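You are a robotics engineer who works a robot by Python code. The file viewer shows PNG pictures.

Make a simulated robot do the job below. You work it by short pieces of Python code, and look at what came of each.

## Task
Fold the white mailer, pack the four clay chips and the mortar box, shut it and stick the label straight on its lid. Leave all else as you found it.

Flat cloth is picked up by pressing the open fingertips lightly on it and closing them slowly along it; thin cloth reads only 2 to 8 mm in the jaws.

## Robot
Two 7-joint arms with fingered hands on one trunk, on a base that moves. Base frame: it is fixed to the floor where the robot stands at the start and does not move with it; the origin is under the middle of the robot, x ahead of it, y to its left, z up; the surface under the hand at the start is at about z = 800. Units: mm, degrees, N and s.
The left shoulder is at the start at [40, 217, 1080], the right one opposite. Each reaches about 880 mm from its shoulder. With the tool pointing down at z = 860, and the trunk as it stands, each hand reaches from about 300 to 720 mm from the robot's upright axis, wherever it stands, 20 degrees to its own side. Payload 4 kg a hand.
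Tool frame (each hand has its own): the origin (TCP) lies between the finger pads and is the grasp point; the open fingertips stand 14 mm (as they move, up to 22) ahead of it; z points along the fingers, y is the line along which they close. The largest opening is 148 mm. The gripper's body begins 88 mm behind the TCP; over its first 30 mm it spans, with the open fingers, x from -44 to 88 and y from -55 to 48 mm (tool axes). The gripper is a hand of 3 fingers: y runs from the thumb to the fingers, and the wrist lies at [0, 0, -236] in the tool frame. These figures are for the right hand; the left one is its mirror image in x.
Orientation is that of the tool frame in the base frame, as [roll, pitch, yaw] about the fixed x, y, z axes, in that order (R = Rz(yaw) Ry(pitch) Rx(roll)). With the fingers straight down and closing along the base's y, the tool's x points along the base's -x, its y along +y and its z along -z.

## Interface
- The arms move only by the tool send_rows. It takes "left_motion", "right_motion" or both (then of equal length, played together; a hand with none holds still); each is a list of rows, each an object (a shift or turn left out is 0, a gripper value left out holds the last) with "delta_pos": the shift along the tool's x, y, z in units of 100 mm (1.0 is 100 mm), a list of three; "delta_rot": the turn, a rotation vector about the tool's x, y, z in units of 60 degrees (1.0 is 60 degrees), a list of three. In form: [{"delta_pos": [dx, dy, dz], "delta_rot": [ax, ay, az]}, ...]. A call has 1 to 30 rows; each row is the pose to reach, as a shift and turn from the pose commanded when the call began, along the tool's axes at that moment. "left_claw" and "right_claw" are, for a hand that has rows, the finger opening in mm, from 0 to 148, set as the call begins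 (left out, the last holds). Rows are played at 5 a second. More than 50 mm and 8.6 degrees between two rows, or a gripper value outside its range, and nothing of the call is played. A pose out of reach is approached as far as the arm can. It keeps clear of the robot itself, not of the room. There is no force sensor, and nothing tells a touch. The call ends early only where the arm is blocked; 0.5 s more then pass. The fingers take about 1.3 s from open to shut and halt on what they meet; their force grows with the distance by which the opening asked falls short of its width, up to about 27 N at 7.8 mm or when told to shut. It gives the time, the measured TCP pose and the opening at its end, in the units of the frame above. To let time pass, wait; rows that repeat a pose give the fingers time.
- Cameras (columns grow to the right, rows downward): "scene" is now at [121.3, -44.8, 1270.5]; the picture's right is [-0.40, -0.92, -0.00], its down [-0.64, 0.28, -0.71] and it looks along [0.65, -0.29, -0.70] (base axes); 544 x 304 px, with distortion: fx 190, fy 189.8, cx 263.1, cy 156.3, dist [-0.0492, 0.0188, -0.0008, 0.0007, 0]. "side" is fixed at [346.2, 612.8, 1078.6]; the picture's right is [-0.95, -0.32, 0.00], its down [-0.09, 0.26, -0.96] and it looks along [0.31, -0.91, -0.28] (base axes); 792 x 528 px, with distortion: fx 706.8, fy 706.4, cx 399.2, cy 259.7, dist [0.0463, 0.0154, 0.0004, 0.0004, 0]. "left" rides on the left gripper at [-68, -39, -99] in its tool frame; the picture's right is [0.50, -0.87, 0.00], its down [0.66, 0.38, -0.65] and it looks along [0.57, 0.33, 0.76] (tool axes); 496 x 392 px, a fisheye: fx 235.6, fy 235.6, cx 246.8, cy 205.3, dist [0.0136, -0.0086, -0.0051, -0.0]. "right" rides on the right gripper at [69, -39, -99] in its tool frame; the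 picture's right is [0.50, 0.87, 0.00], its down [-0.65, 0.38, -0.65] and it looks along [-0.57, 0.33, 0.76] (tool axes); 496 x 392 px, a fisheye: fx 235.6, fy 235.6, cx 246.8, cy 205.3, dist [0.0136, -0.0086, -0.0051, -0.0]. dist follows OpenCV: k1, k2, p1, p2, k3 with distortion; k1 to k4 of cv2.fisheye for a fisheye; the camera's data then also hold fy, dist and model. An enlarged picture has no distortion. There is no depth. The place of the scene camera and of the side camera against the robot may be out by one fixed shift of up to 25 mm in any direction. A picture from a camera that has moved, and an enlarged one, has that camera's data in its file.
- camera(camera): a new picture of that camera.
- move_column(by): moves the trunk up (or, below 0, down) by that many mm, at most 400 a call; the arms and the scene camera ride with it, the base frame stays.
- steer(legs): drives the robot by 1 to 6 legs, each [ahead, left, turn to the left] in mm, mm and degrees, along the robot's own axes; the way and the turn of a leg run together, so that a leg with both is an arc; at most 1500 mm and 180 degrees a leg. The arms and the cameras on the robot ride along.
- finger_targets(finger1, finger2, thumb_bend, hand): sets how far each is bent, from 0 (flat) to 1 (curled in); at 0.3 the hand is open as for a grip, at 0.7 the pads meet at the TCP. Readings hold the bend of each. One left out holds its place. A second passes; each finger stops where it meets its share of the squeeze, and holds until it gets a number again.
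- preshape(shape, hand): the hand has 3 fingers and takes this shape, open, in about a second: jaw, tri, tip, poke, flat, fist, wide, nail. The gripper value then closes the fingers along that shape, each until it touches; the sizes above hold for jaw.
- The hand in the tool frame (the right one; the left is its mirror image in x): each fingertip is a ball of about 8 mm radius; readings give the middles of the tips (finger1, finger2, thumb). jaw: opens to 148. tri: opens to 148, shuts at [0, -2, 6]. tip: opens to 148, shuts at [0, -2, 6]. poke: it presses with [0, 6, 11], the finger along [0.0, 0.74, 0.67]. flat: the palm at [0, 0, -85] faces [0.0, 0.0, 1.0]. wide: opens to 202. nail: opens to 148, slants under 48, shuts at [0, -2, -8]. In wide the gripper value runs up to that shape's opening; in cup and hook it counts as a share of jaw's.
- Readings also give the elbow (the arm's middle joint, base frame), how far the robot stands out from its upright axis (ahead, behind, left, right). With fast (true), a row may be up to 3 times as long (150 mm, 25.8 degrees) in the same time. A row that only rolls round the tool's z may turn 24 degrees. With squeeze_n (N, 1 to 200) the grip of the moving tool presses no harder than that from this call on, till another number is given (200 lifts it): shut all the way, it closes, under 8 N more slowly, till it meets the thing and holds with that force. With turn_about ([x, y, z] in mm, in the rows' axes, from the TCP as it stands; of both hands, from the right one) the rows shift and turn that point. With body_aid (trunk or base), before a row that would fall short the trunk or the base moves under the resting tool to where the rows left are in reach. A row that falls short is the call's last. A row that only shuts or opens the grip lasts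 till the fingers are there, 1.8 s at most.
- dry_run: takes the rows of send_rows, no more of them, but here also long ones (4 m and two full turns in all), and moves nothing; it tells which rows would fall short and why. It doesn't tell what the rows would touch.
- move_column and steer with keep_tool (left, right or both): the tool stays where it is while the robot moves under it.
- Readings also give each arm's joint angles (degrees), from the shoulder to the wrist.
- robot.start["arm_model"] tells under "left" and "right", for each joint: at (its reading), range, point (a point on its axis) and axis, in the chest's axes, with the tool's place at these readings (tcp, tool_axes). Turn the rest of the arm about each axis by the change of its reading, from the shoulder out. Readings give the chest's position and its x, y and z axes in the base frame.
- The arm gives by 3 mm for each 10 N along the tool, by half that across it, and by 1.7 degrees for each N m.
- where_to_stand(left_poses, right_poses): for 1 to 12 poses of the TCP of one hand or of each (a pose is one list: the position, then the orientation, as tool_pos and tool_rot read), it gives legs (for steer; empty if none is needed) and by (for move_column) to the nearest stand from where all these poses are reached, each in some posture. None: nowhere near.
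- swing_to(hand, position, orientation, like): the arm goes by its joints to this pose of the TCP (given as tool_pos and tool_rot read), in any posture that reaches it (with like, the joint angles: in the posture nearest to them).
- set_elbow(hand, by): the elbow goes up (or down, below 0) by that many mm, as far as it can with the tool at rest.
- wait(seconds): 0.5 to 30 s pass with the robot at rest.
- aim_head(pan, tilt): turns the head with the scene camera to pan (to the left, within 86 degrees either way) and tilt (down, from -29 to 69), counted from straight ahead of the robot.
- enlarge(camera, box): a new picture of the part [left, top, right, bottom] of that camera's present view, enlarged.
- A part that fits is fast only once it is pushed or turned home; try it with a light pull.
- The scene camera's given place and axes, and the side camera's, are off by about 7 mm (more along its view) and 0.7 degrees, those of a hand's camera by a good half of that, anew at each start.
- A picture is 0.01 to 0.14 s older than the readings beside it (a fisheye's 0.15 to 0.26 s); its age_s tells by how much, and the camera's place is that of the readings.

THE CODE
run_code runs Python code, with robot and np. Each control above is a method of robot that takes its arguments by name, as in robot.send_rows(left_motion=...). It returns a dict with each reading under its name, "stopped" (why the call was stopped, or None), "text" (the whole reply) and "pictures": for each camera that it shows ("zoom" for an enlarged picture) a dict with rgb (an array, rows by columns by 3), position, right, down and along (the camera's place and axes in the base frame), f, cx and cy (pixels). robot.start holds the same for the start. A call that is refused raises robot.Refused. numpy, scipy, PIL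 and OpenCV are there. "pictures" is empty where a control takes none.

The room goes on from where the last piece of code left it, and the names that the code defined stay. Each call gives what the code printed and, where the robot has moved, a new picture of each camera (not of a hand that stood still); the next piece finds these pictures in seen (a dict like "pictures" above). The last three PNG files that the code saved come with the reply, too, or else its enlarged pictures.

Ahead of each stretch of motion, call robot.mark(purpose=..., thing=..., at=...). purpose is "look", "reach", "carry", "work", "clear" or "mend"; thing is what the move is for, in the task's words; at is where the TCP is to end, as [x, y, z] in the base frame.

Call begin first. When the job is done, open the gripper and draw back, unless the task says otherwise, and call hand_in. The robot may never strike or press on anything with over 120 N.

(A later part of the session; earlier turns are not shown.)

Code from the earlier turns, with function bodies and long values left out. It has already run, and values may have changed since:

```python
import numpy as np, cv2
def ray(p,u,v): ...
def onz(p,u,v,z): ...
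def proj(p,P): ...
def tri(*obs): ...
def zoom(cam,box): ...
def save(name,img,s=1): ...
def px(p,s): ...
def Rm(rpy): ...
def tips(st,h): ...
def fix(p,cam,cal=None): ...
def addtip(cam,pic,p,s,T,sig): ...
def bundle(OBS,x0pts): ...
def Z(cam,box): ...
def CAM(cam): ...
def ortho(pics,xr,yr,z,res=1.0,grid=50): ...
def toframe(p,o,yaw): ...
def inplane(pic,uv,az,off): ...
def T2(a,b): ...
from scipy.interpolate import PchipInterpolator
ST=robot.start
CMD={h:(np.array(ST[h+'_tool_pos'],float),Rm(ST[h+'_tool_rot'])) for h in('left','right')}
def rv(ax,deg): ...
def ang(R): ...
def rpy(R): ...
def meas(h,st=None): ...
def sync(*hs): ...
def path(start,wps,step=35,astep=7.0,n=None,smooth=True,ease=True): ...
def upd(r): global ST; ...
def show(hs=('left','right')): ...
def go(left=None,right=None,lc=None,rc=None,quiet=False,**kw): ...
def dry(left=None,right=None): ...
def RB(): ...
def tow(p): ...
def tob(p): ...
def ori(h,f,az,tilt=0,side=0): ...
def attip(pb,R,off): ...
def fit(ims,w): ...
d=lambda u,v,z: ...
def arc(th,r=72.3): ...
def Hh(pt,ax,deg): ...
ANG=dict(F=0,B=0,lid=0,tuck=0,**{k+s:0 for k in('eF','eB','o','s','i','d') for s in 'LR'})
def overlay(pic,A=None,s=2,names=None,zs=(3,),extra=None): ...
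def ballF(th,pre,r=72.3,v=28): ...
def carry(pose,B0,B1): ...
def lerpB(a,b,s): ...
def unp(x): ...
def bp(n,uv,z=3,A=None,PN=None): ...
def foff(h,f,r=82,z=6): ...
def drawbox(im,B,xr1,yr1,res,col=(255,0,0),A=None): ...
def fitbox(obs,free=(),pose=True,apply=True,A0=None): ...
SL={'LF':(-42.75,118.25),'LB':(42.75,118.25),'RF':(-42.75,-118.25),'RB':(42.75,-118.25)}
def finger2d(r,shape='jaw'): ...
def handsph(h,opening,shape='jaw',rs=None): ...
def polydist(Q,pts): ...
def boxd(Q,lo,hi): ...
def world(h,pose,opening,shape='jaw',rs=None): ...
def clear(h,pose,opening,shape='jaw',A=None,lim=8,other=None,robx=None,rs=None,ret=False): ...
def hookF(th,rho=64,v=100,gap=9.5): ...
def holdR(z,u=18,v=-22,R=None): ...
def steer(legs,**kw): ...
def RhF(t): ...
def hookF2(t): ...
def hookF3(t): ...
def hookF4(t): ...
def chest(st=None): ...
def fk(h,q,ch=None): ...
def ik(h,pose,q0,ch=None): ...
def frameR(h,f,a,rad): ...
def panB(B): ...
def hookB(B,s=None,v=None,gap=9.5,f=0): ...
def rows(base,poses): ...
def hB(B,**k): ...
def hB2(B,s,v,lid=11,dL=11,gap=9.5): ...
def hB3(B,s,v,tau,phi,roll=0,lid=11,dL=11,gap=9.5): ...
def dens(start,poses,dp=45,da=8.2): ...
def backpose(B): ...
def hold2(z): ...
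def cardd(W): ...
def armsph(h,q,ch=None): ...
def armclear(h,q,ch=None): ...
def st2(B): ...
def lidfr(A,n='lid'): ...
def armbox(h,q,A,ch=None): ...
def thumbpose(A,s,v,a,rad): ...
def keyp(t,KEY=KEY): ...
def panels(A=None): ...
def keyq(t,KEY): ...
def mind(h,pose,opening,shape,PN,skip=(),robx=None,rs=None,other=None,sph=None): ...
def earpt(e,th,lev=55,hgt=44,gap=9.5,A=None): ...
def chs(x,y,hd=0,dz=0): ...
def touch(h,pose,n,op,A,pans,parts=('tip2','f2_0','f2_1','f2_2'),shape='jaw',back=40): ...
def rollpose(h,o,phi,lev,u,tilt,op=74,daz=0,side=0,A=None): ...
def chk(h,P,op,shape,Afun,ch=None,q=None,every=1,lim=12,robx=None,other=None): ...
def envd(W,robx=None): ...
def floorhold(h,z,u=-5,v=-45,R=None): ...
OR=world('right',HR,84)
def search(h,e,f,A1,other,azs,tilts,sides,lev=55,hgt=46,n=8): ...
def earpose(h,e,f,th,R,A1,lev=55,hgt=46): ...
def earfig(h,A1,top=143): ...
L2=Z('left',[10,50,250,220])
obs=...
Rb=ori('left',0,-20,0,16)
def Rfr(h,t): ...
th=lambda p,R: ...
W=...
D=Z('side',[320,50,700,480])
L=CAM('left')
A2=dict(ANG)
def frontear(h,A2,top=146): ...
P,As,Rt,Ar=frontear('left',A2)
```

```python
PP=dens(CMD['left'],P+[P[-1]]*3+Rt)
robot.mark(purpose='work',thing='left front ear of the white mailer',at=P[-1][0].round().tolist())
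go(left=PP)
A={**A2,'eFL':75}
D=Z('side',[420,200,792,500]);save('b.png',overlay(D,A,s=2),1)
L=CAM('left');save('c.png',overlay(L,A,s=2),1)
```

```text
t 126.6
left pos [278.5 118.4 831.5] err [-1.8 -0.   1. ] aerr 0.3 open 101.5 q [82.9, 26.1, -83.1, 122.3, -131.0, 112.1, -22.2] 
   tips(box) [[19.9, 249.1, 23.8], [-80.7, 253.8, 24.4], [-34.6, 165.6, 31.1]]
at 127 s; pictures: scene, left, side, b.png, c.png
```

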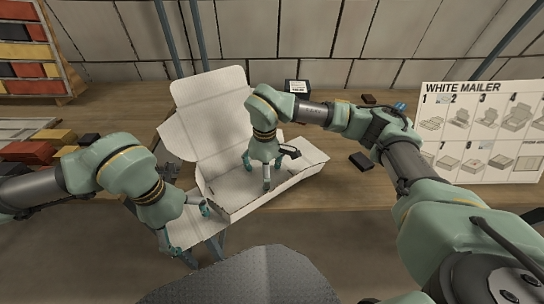

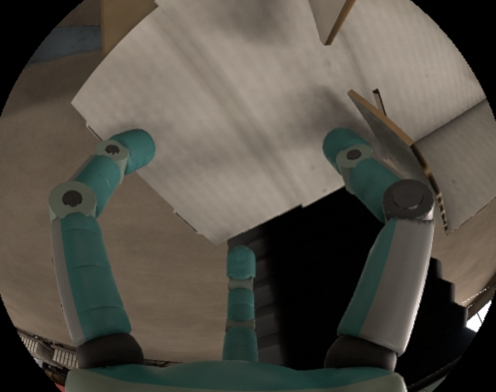

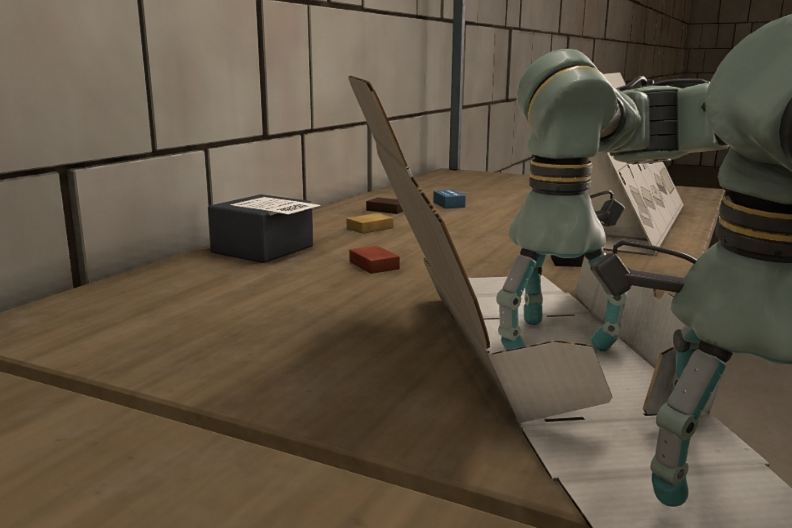

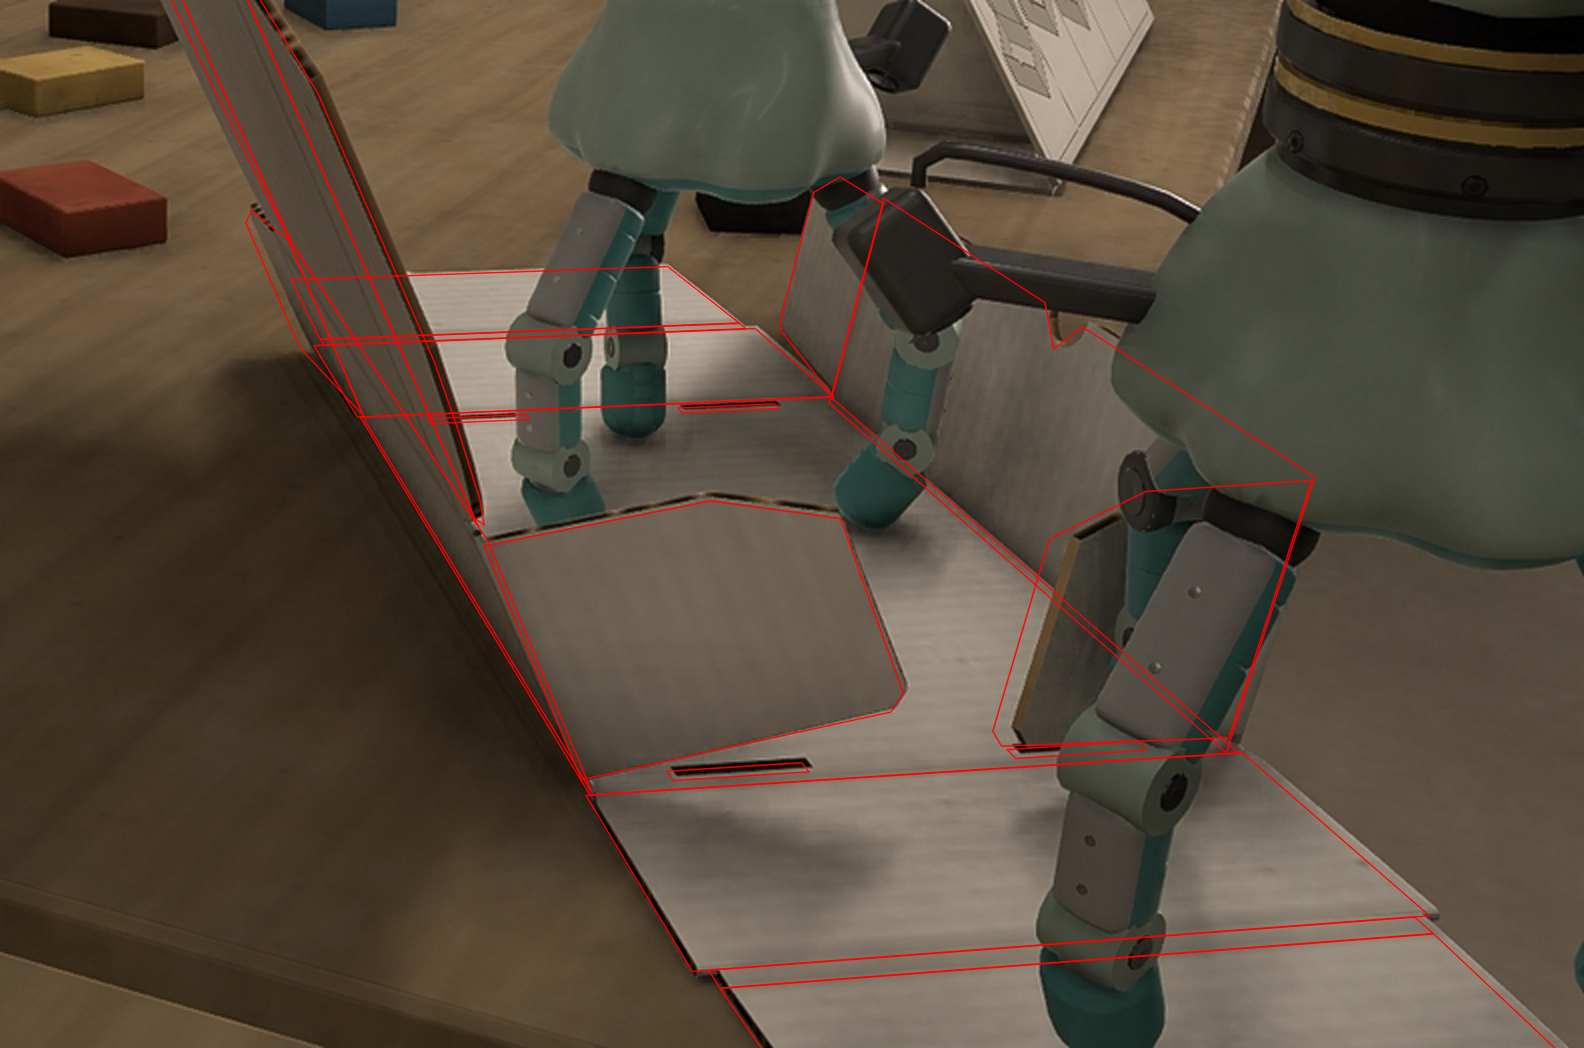

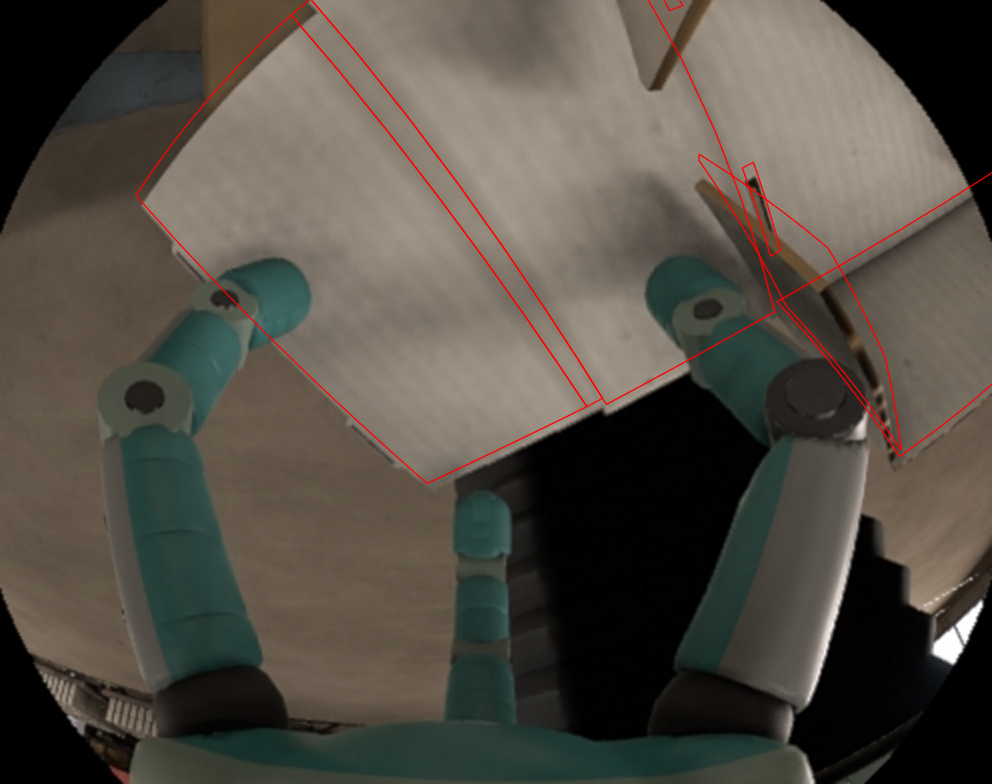

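```python
obs=[(D,2,(740,766),'base',SL['LB'],3),(D,2,(730,404),'base',SL['RF'],3),(D,2,(1437,912),'oL',(-82,197),3),(D,2,(695,971),'oL',(82,197),3),(D,2,(1076,538),'eFL',(-136,198),3),(D,2,(1013,728),'eFL',(-88,198),3),
(L,2,(428,488),'iL',(-75.5,274.3),3),(L,2,(140,202),'iL',(75.5,274.3),3),(L,2,(700,181),'eFL',(-136,198),1.5),(L,2,(655,89),'eBL',(135,198),1.5),(L,2,(897,465),'F',(-153.3,122),1.5),(D,2,(710,495),'eBL',(147,173),1.5),(D,2,(477,530),'B',(152,122),1.5)]
fitbox(obs,free=['eFL','F','eBL','B'],A0=dict(eFL=70))
AE=dict(ANG)
def earsat(o,A): 
    A=dict(A)
    for e in('eFL','eBL'): A[e]=max(A[e],np.interp(o,[35,60,90],[70,80,90]))
    return A
RK=[(0,0,58,-30,74),(20,12,54,-25,65),(45,15,52,-15,54),(70,16,50,-5,43),(90,18,50,0,35),(90,55,48,0,25),(90,90,46,0,17),(88,125,44,0,10)]
def rk(t,RK=None,h='left',A=None):
    RK=RK or globals()['RK'];x=PchipInterpolator(np.arange(len(RK)),np.array(RK,float))(t);return rollpose(h,*x,A=earsat(x[0],A or AE) if h=='left' else A)
p0=rk(0)[1];ev=RB()[:,1]
W=[(tow([-32,300,40]),ori('left',2,-90,-22)),(tow([-34,345,5]),ori('left',2,-90,-48)),(p0[0]+38*ev+[0,0,-8],p0[1]),(p0[0]+[0,0,-8],p0[1])]
Pr_=path(CMD['left'],W,step=35);print(len(Pr_))
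q=chk('left',Pr_,74,'jaw',AE,lim=20)
Ts=np.linspace(0,4,13);KP=[rk(t) for t in Ts]
q=chk('left',[k[1] for k in KP],74,'jaw',lambda i:KP[i][0],q=q,lim=15,other=OR)
dry(left=Pr_+[k[1] for k in KP]);
```

```text
fit [406.3 -67.4] yaw 26.79 {'eFL': np.float64(71.9), 'F': np.float64(78.6), 'eBL': np.float64(65.1), 'B': np.float64(66.0)} res mm [ 1.4  1.3  0.9  0.8  0.6  1.1  1.3  1.5 29.7 19.2  0.8  3.8  3.6]
13
0 [-30. 244.  35.] [  81.   31.  -81.  125. -131.  109.  -23.] e0.0 oth 153 card 669 (175, 'dL') iL:tip0=14.8 iL:tip1=15.2
1 [-31. 266.  38.] [  78.   38.  -78.  130. -130.  106.  -23.] e0.0 oth 161 card 705 (196, 'dL') iL:tip0=17.9 iL:tip1=18.9
2 [-31. 287.  40.] [  74.   45.  -74.  133. -128.  100.  -24.] e0.0 oth 167 card 744 (218, 'iL') 
3 [-32. 305.  40.] [  69.   52.  -70.  136. -125.   93.  -25.] e0.0 oth 171 card 781 (225, 'iL') 
4 [-33. 323.  34.] [  62.   60.  -66.  136. -120.   81.  -29.] e0.0 oth 174 card 810 (231, 'iL') 
5 [-34. 338.  22.] [  54.   67.  -63.  135. -112.   66.  -35.] e0.0 oth 175 card 810 (235, 'iL') 
6 [-34. 345.   7.] [  45.   72.  -62.  132. -102.   52.  -44.] e0.0 oth 174 card 810 (236, 'iL') 
7 [-34. 343. -15.] [ 36.  72. -61. 127. -89.  41. -58.] e0.0 oth 171 card 810 (229, 'iL') 
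8 [-33. 337. -43.] [ 25.  69. -56. 120. -74.  37. -77.] e0.0 oth 173 card 810 (220, 'iL') 
9 [-31. 329. -65.] [ 17.  64. -50. 114. -65.  39. -93.] e0.0 oth 173 card 810 (215, 'iL') 
10 [-30. 320. -73.] [  12.   59.  -45.  109.  -59.   42. -103.] e0.0 oth 171 card 810 (213, 'iL') 
11 [-30. 304. -73.] [  14.   57.  -47.  109.  -60.   41. -101.] e0.0 oth 162 card 810 (198, 'iL') 
12 [-30. 281. -73.] [ 17.  55. -50. 110. -64.  38. -96.] e0.0 oth 149 card 810 (175, 'iL') iL:f2_1=6.7 iL:f2_2=7.7
0 [-30. 281. -65.] [ 17.  56. -50. 112. -64.  37. -94.] e0.0 oth 149 card 810 (174, 'iL') iL:f2_2=0 iL:f2_1=1.5
1 [-29. 284. -41.] [ 22.  59. -53. 117. -69.  35. -83.] e0.0 oth 148 card 810 (176, 'iL') iL:f2_2=0 iL:f2_1=2.9
2 [-27. 283. -17.] [ 28.  62. -56. 121. -77.  34. -70.] e0.0 oth 143 card 810 (178, 'iL') iL:f2_2=0 iL:f2_1=3.9
3 [-25. 279.   5.] [ 34.  63. -58. 125. -87.  36. -56.] e0.0 oth 138 card 810 (178, 'iL') iL:f2_2=0 iL:f2_1=4.5
4 [-22. 271.  27.] [ 40.  62. -59. 128. -97.  41. -44.] e0.0 oth 135 card 810 (179, 'iL') iL:f2_2=0 iL:f2_1=5
5 [-19. 261.  47.] [  47.   60.  -59.  130. -104.   49.  -35.] e0.0 oth 135 card 810 (179, 'iL') iL:f2_2=0 iL:tip2=3.3
6 [-15. 248.  65.] [  53.   57.  -60.  131. -110.   56.  -29.] e0.0 oth 139 card 810 (180, 'iL') iL:f2_2=0 iL:tip2=1.6
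7 [-11. 233.  79.] [  60.   53.  -62.  131. -114.   63.  -24.] e0.0 oth 145 card 794 (181, 'iL') iL:f2_2=0 iL:tip2=0.6
8 [ -8. 217.  91.] [  65.   48.  -64.  130. -116.   70.  -21.] e0.0 oth 152 card 774 (181, 'iL') iL:tip2=0 iL:f2_2=0
9 [ -5. 201.  99.] [  70.   44.  -66.  128. -118.   75.  -19.] e0.0 oth 161 card 754 (183, 'iL') iL:tip2=0 iL:f2_2=0.6
10 [ -3. 183. 106.] [  74.   39.  -68.  126. -120.   79.  -17.] e0.0 oth 165 card 732 (185, 'iL') iL:tip2=0 iL:f2_2=1.4
11 [ -1. 166. 109.] [  77.   35.  -70.  123. -121.   82.  -16.] e0.0 oth 164 card 710 (182, 'dL') iL:tip2=0 iL:f2_2=2.1
12 [  0. 158. 110.] [  79.   33.  -71.  122. -121.   84.  -15.] e0.0 oth 162 card 696 (177, 'dL') iL:tip2=0 iL:f2_2=2.4
every row is in reach
left fingertips at the last pose, as now bent (base frame): [[370.0, 116.0, 889.0], [280.0, 70.0, 889.0], [357.0, 29.0, 939.0]]
at 127 s; pictures: scene, side
```

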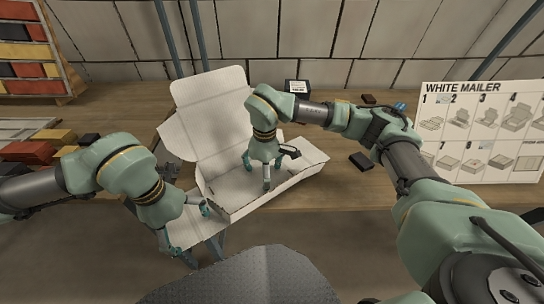

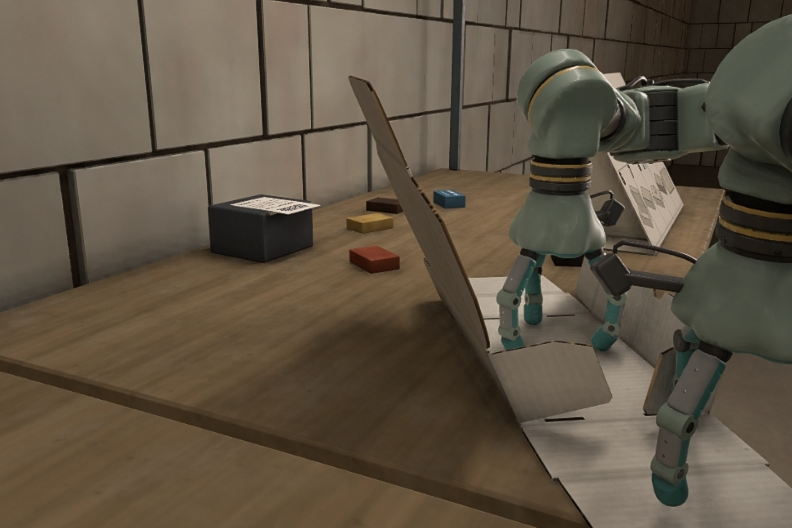

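```python
q=ST['left_joint angles']
for ps in Pr_[:11]: q,e=ik('left',ps,q)
pts=fk('left',q)[2];print(pts.round())
ex=[np.array([x,y,0.]) for x,y in((150,375),(150,550),(0,450),(0,600),(-100,500),(-200,550))]
save('a.png',overlay(L,s=2,names=['base'],extra=ex),1)
```

```text
[[ -81.  121. 1079.]
 [ -99.  189. 1079.]
 [-112.  283. 1024.]
 [-115.  499.  883.]
 [ -32.  485.  842.]
 [ 133.  406.  794.]
 [ 157.  359.  778.]]
at 127 s; pictures: a.png
```

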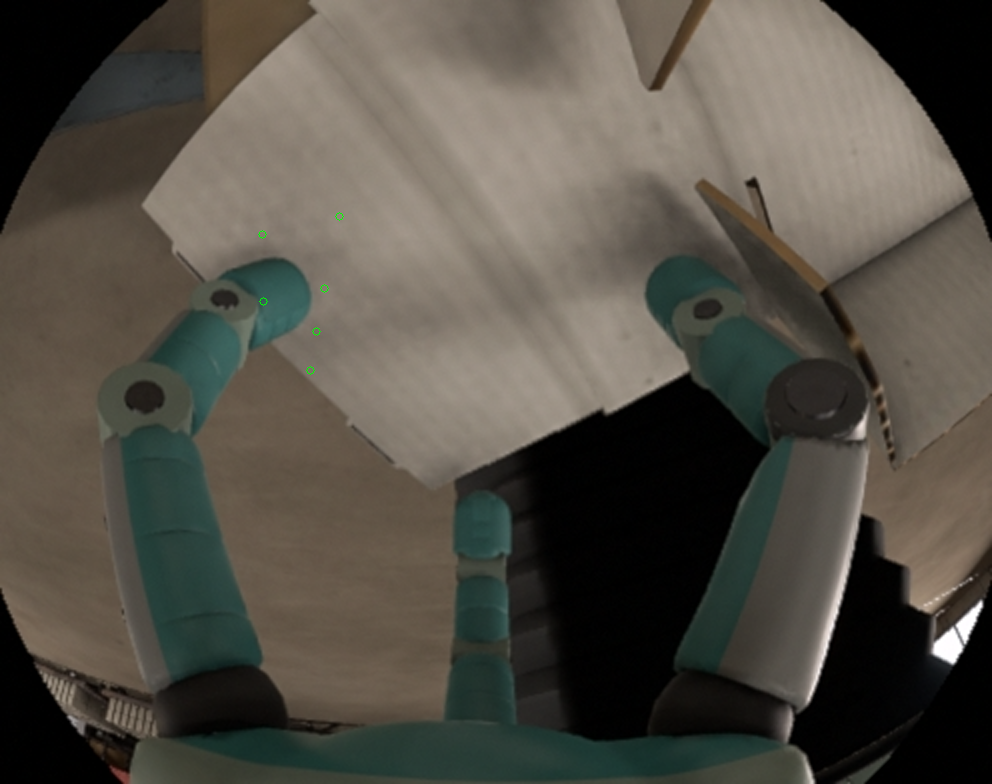

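```python
robot.mark(purpose='reach',thing='left side wall of the white mailer',at=Pr_[-1][0].round().tolist())
go(left=Pr_,lc=74,quiet=True)
P=dens(CMD['left'],[k[1] for k in KP[1:10]])
robot.mark(purpose='work',thing='left side wall of the white mailer',at=P[-1][0].round().tolist())
go(left=P);show(['right'])
A=KP[9][0]
S=Z('scene',[130,55,350,270]);save('a.png',overlay(S,A,s=2.5),1)
D=Z('side',[420,200,792,500]);save('b.png',overlay(D,A,s=1.5),1)
Rr=Z('right',[330,150,496,350]);save('c.png',overlay(Rr,A,s=2),1)
```

```text
t 133.0
left pos [311.1 111.3 900.3] err [0.  1.3 1.8] aerr 0.2 open 73.7 q [74.7, 45.9, -71.8, 129.1, -115.4, 69.3, -15.9] 
   tips(box) [[34.5, 214.5, 82.5], [-43.2, 213.5, 81.8], [-5.2, 165.5, 128.0]]
right pos [ 423.7 -108.   817.8] err [0.8 1.5 8.1] aerr 0.6 open 84.3 q [74.3, 42.4, -72.5, 109.3, -141.6, 123.6, 100.1] 
   tips(box) [[-46.9, -16.4, 13.5], [41.3, -20.1, 12.7], [-2.5, -94.4, 11.5]]
at 133 s; pictures: scene, left, side, a.png, b.png, c.png
```

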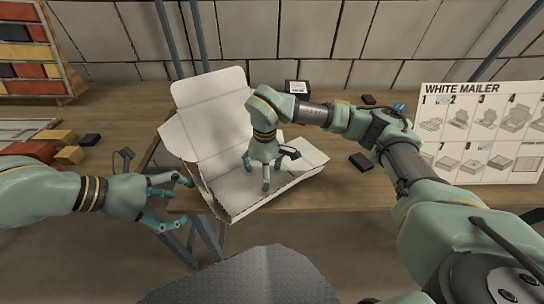

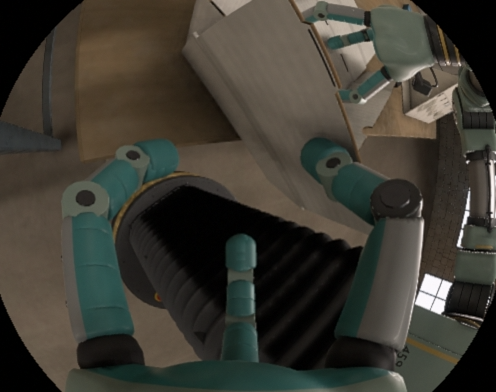

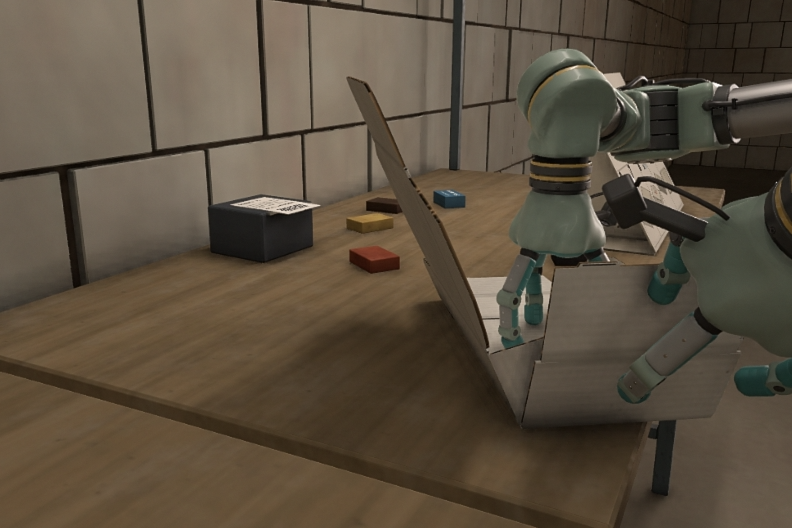

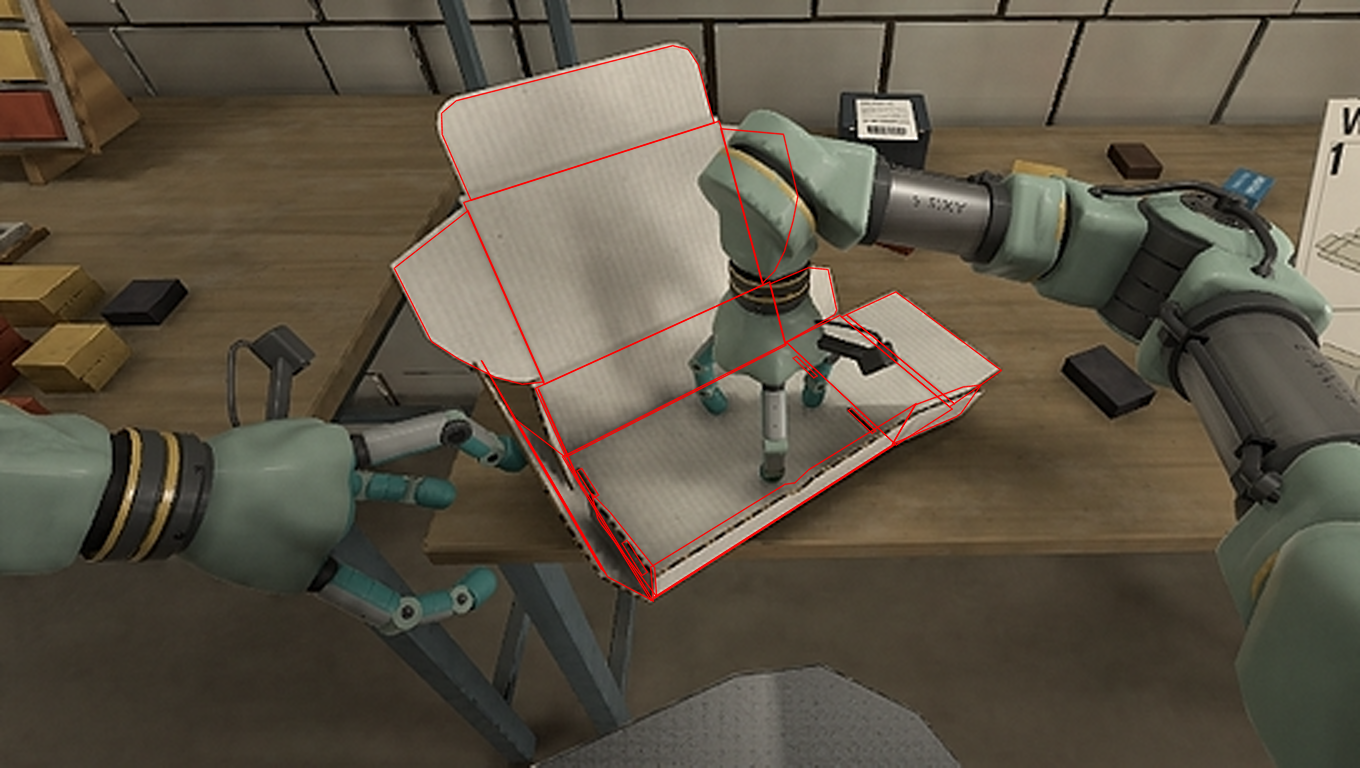

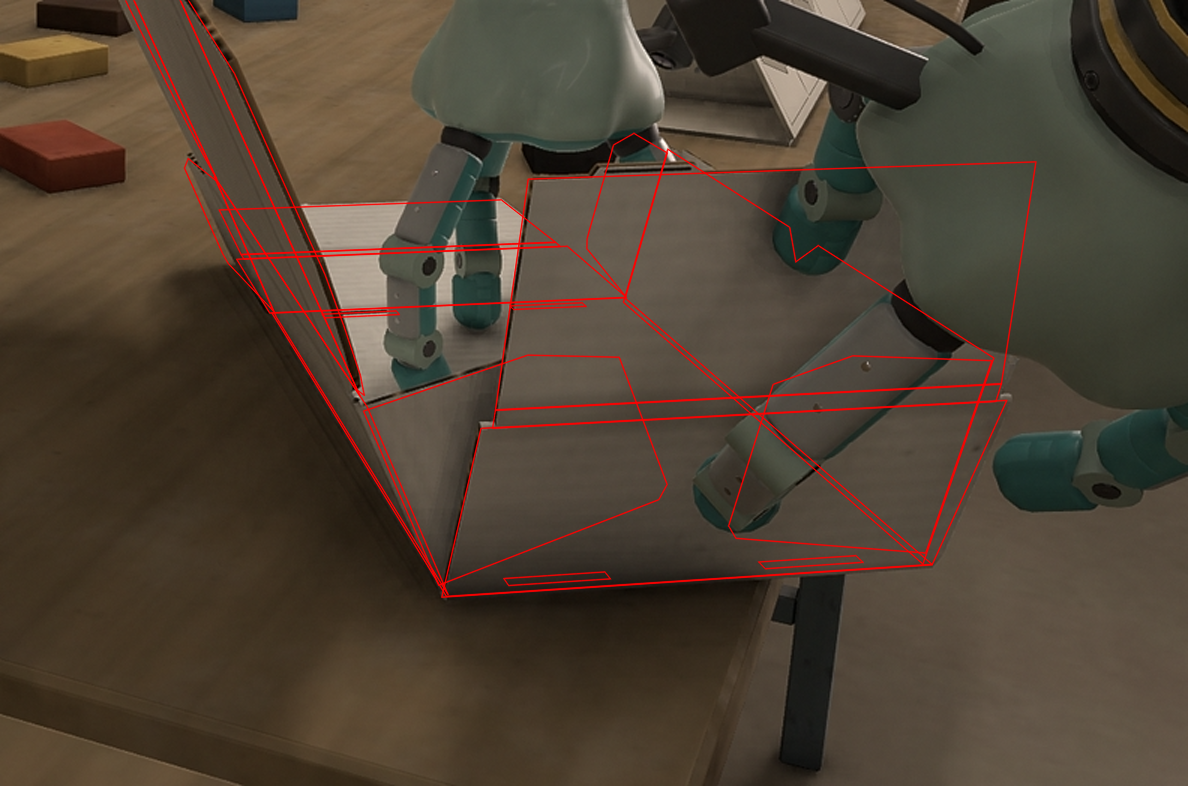

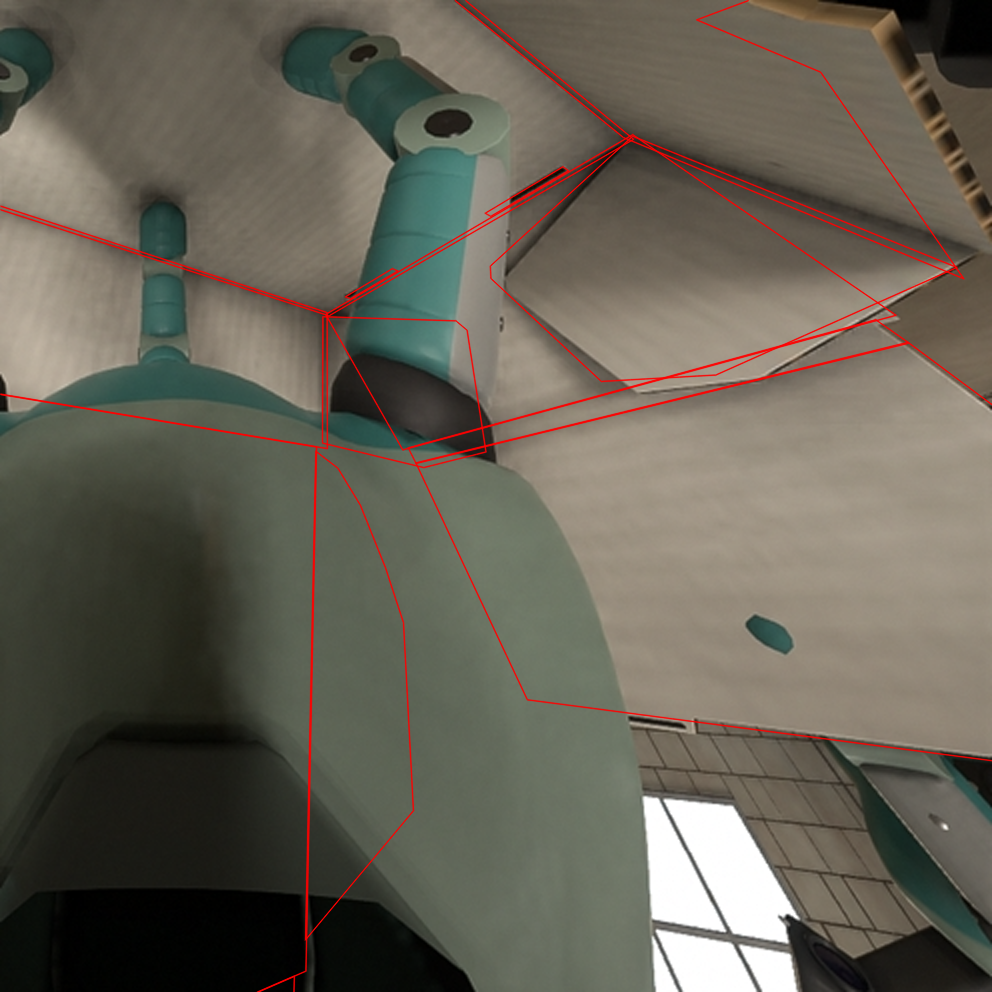

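```python
AE.update(F=70,B=65,eFL=72,eBL=68)
RK2=[(70,16,50,-5,43),(86,21,59,0,35),(87,55,55,0,26),(88,90,49,0,18),(88,125,44,0,10)]
KP=[rk(t,RK2) for t in np.linspace(0,2,9)[1:]]
q=chk('left',[k[1] for k in KP],74,'jaw',lambda i:KP[i][0],lim=15,other=OR)
go(left=dens(CMD['left'],[k[1] for k in KP]))
A=KP[-1][0]
S=Z('scene',[170,130,330,260]);save('a.png',overlay(S,A,s=2.5),1)
D=Z('side',[420,200,792,500]);save('b.png',overlay(D,A,s=1.5),1)
Rr=Z('right',[370,190,496,340]);save('c.png',overlay(Rr,A,s=2),1)
```

```text
0 [ -3. 189. 107.] [  77.   42.  -73.  126. -116.   72.  -15.] e0.0 oth 169 card 740 (187, 'iL') iL:tip2=0 iL:f2_2=1.2
1 [ -2. 177. 113.] [  80.   39.  -74.  125. -116.   75.  -14.] e0.0 oth 175 card 725 (189, 'iL') iL:tip2=0 iL:f2_2=1.7
2 [ -0. 167. 117.] [  82.   36.  -75.  123. -117.   77.  -14.] e0.0 oth 179 card 711 (189, 'dL') iL:tip2=0 iL:f2_2=2.1
3 [ -0. 162. 119.] [  84.   34.  -76.  121. -117.   79.  -14.] e0.0 oth 182 card 701 (186, 'dL') iL:tip2=0 iL:f2_2=2.2
4 [  0. 156. 119.] [  85.   32.  -77.  120. -117.   81.  -13.] e0.0 oth 183 card 690 (183, 'dL') iL:tip2=0 iL:f2_2=2.6
5 [  0. 148. 117.] [  87.   30.  -79.  118. -117.   83.  -13.] e0.0 oth 182 card 674 (178, 'dL') iL:tip2=0 iL:f2_2=3.3
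6 [ -0. 139. 113.] [  88.   27.  -80.  116. -118.   85.  -13.] e0.0 oth 179 card 658 (172, 'dL') iL:tip2=0 iL:f2_2=4.2
7 [  0. 132. 107.] [  89.   25.  -81.  114. -118.   86.  -13.] e0.0 oth 176 card 644 (167, 'dL') iL:tip2=0 iL:f2_2=4.8
t 135.2
left pos [346.5  50.2 908.6] err [-0.5  0.1  2.2] aerr 0.3 open 74.0 q [89.0, 25.3, -80.8, 115.8, -118.1, 86.4, -12.3] 
   tips(box) [[38.6, 148.9, 95.2], [-39.1, 148.2, 94.1], [-0.9, 89.2, 124.2]]
at 135 s; pictures: scene, left, side, a.png, b.png, c.png
```

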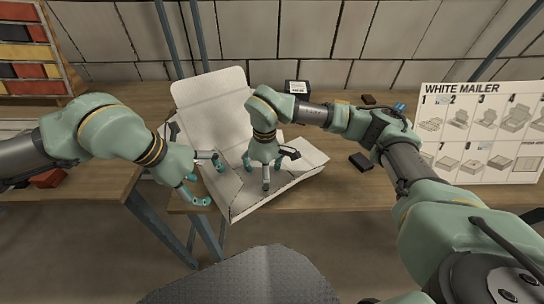

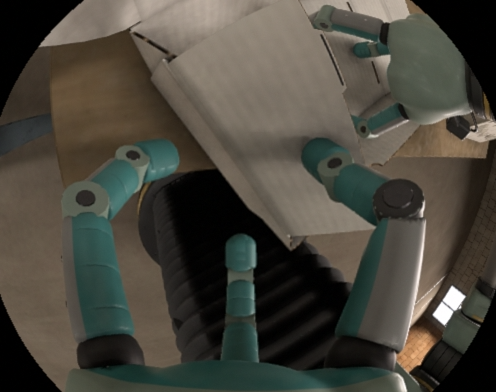

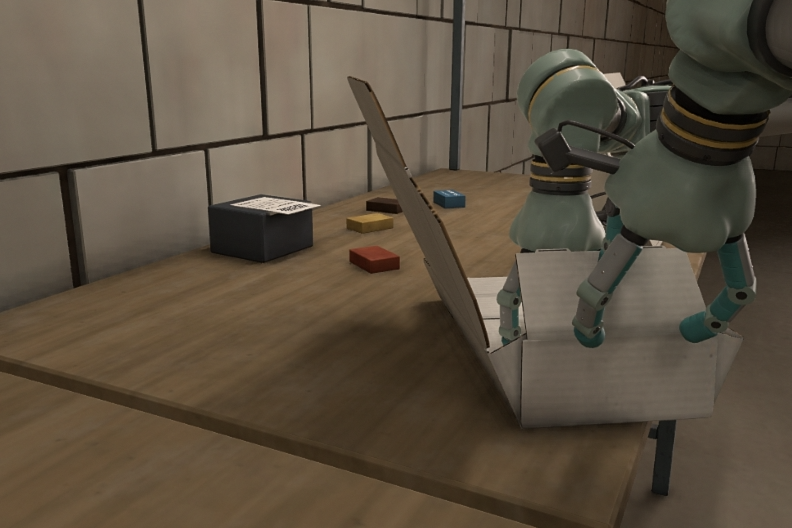

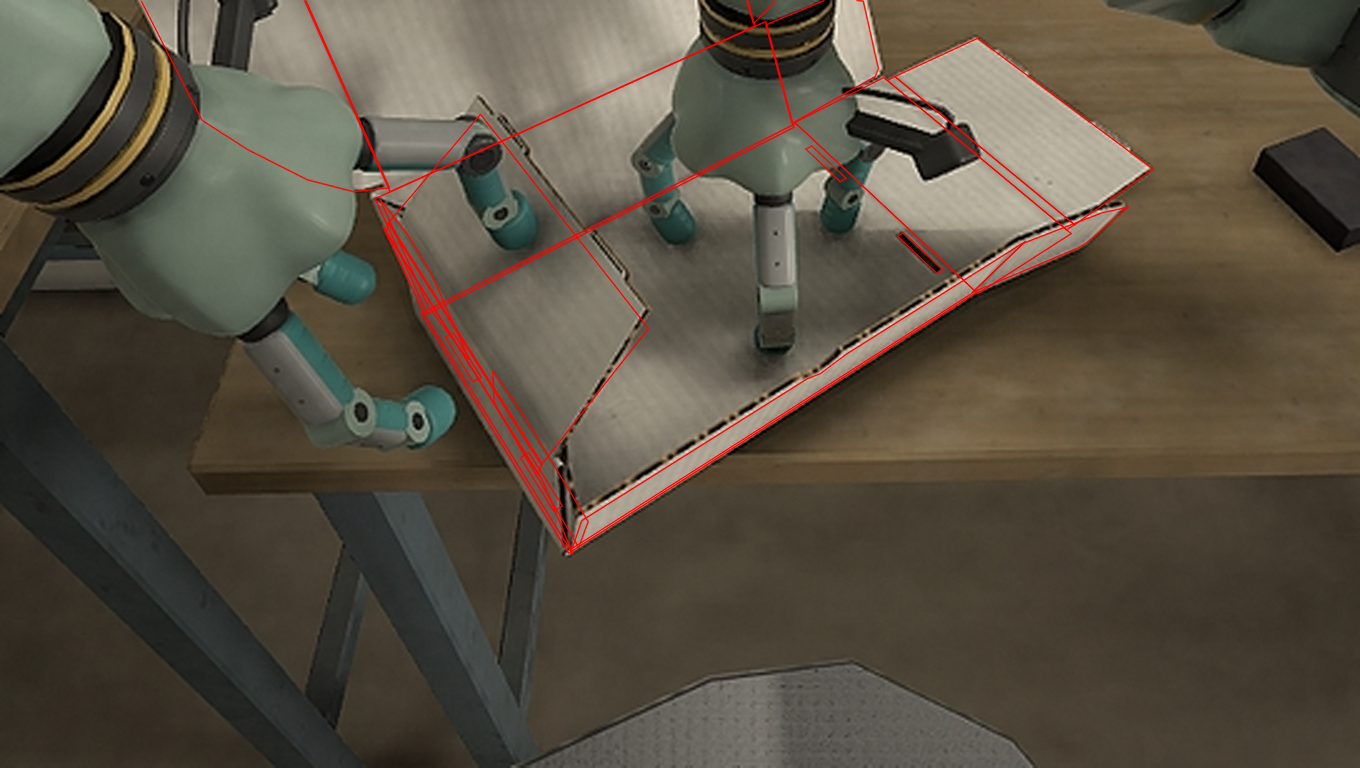

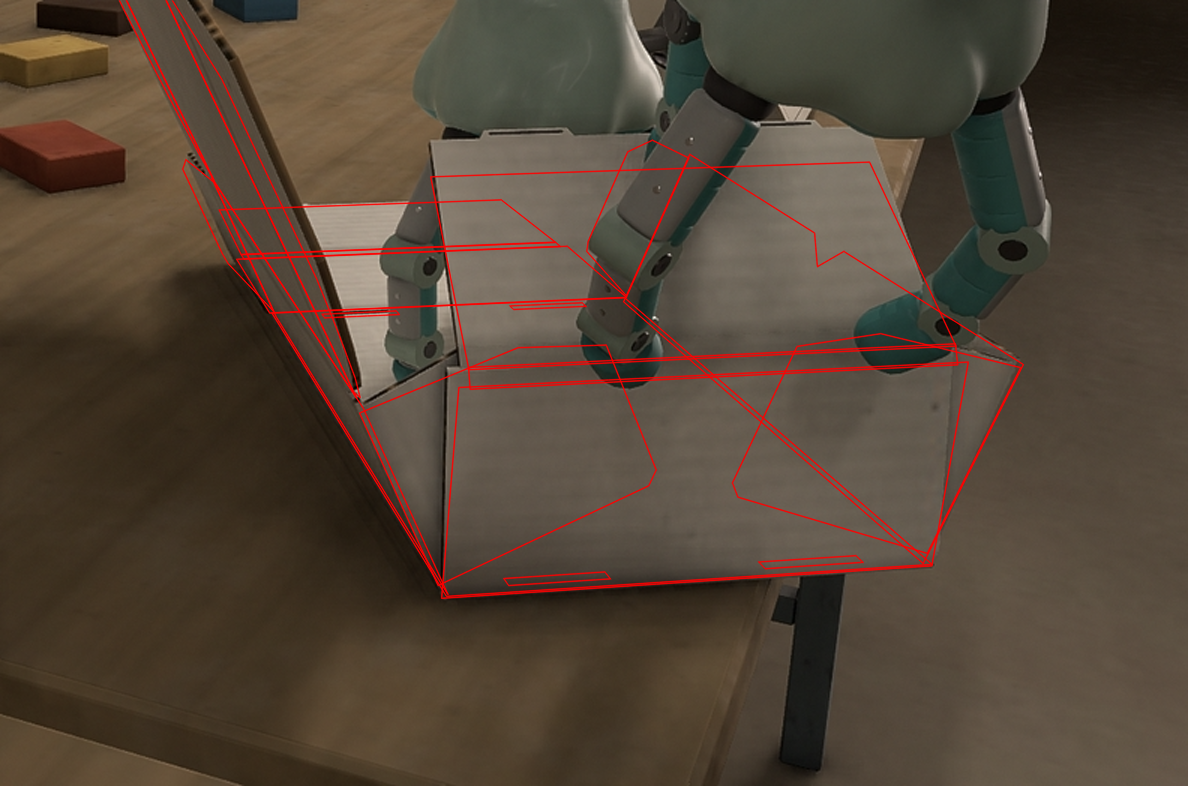

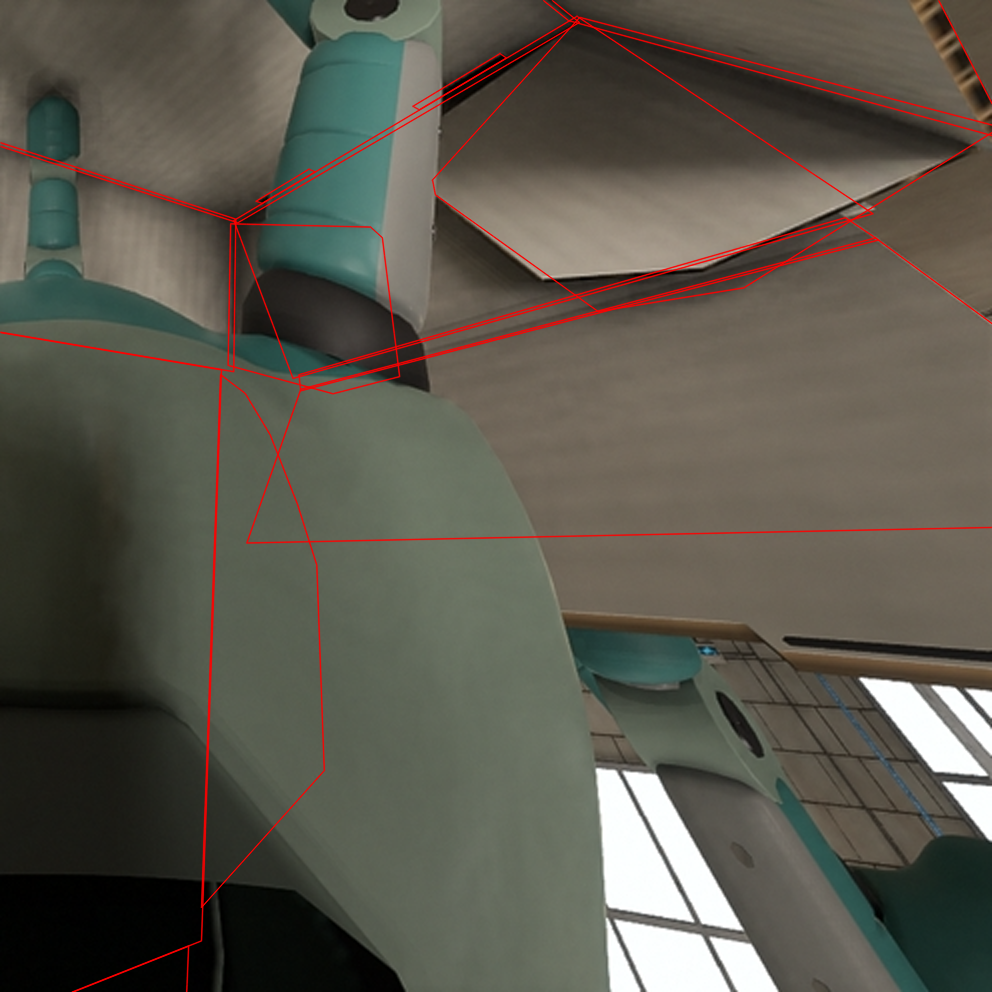

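```python
obs=[(D,1.5,(430,142),'iL',(75.5,274.3),0),(D,1.5,(447,368),'oL',(82,197),0),(D,1.5,(1022,365),'F',(-153.3,122),0),(D,1.5,(362,402),'B',(152,122),3),
(S,2.5,(480,96),'iL',(75.5,274.3),1.5),(S,2.5,(646,312),'iL',(-75.5,274.3),1.5),(S,2.5,(558,461),'oL',(-82,197),1.5),
(Rr,2,(540,278),'eFL',(-136,198),3),(Rr,2,(705,268),'eFL',(-148,173),3),(Rr,2,(975,148),'eFL',(-151.7,121.3),3),(Rr,2,(850,210),'oL',(-82,197),3)]
Af=fitbox(obs,free=['oL','sL','iL','eFL','F','B'],pose=False,A0={**A,'oL':96,'sL':18,'iL':18,'eFL':110},apply=False)
L=CAM('left');save('a.png',overlay(L,Af,s=2),1)
L2=Z('left',[120,0,300,130]);save('b.png',overlay(L2,Af,s=2),1)
save('c.png',overlay(Rr,Af,s=2),1)
```

```text
fit [406.3 -67.4] yaw 26.79 {'oL': np.float64(96.9), 'sL': np.float64(-0.2), 'iL': np.float64(35.3), 'eFL': np.float64(107.1), 'F': np.float64(73.3), 'B': np.float64(65.1)} res mm [0.6 2.4 1.1 1.8 0.8 1.3 4.1 0.9 4.1 4.4 6.5]
at 135 s; pictures: a.png, b.png, c.png
```

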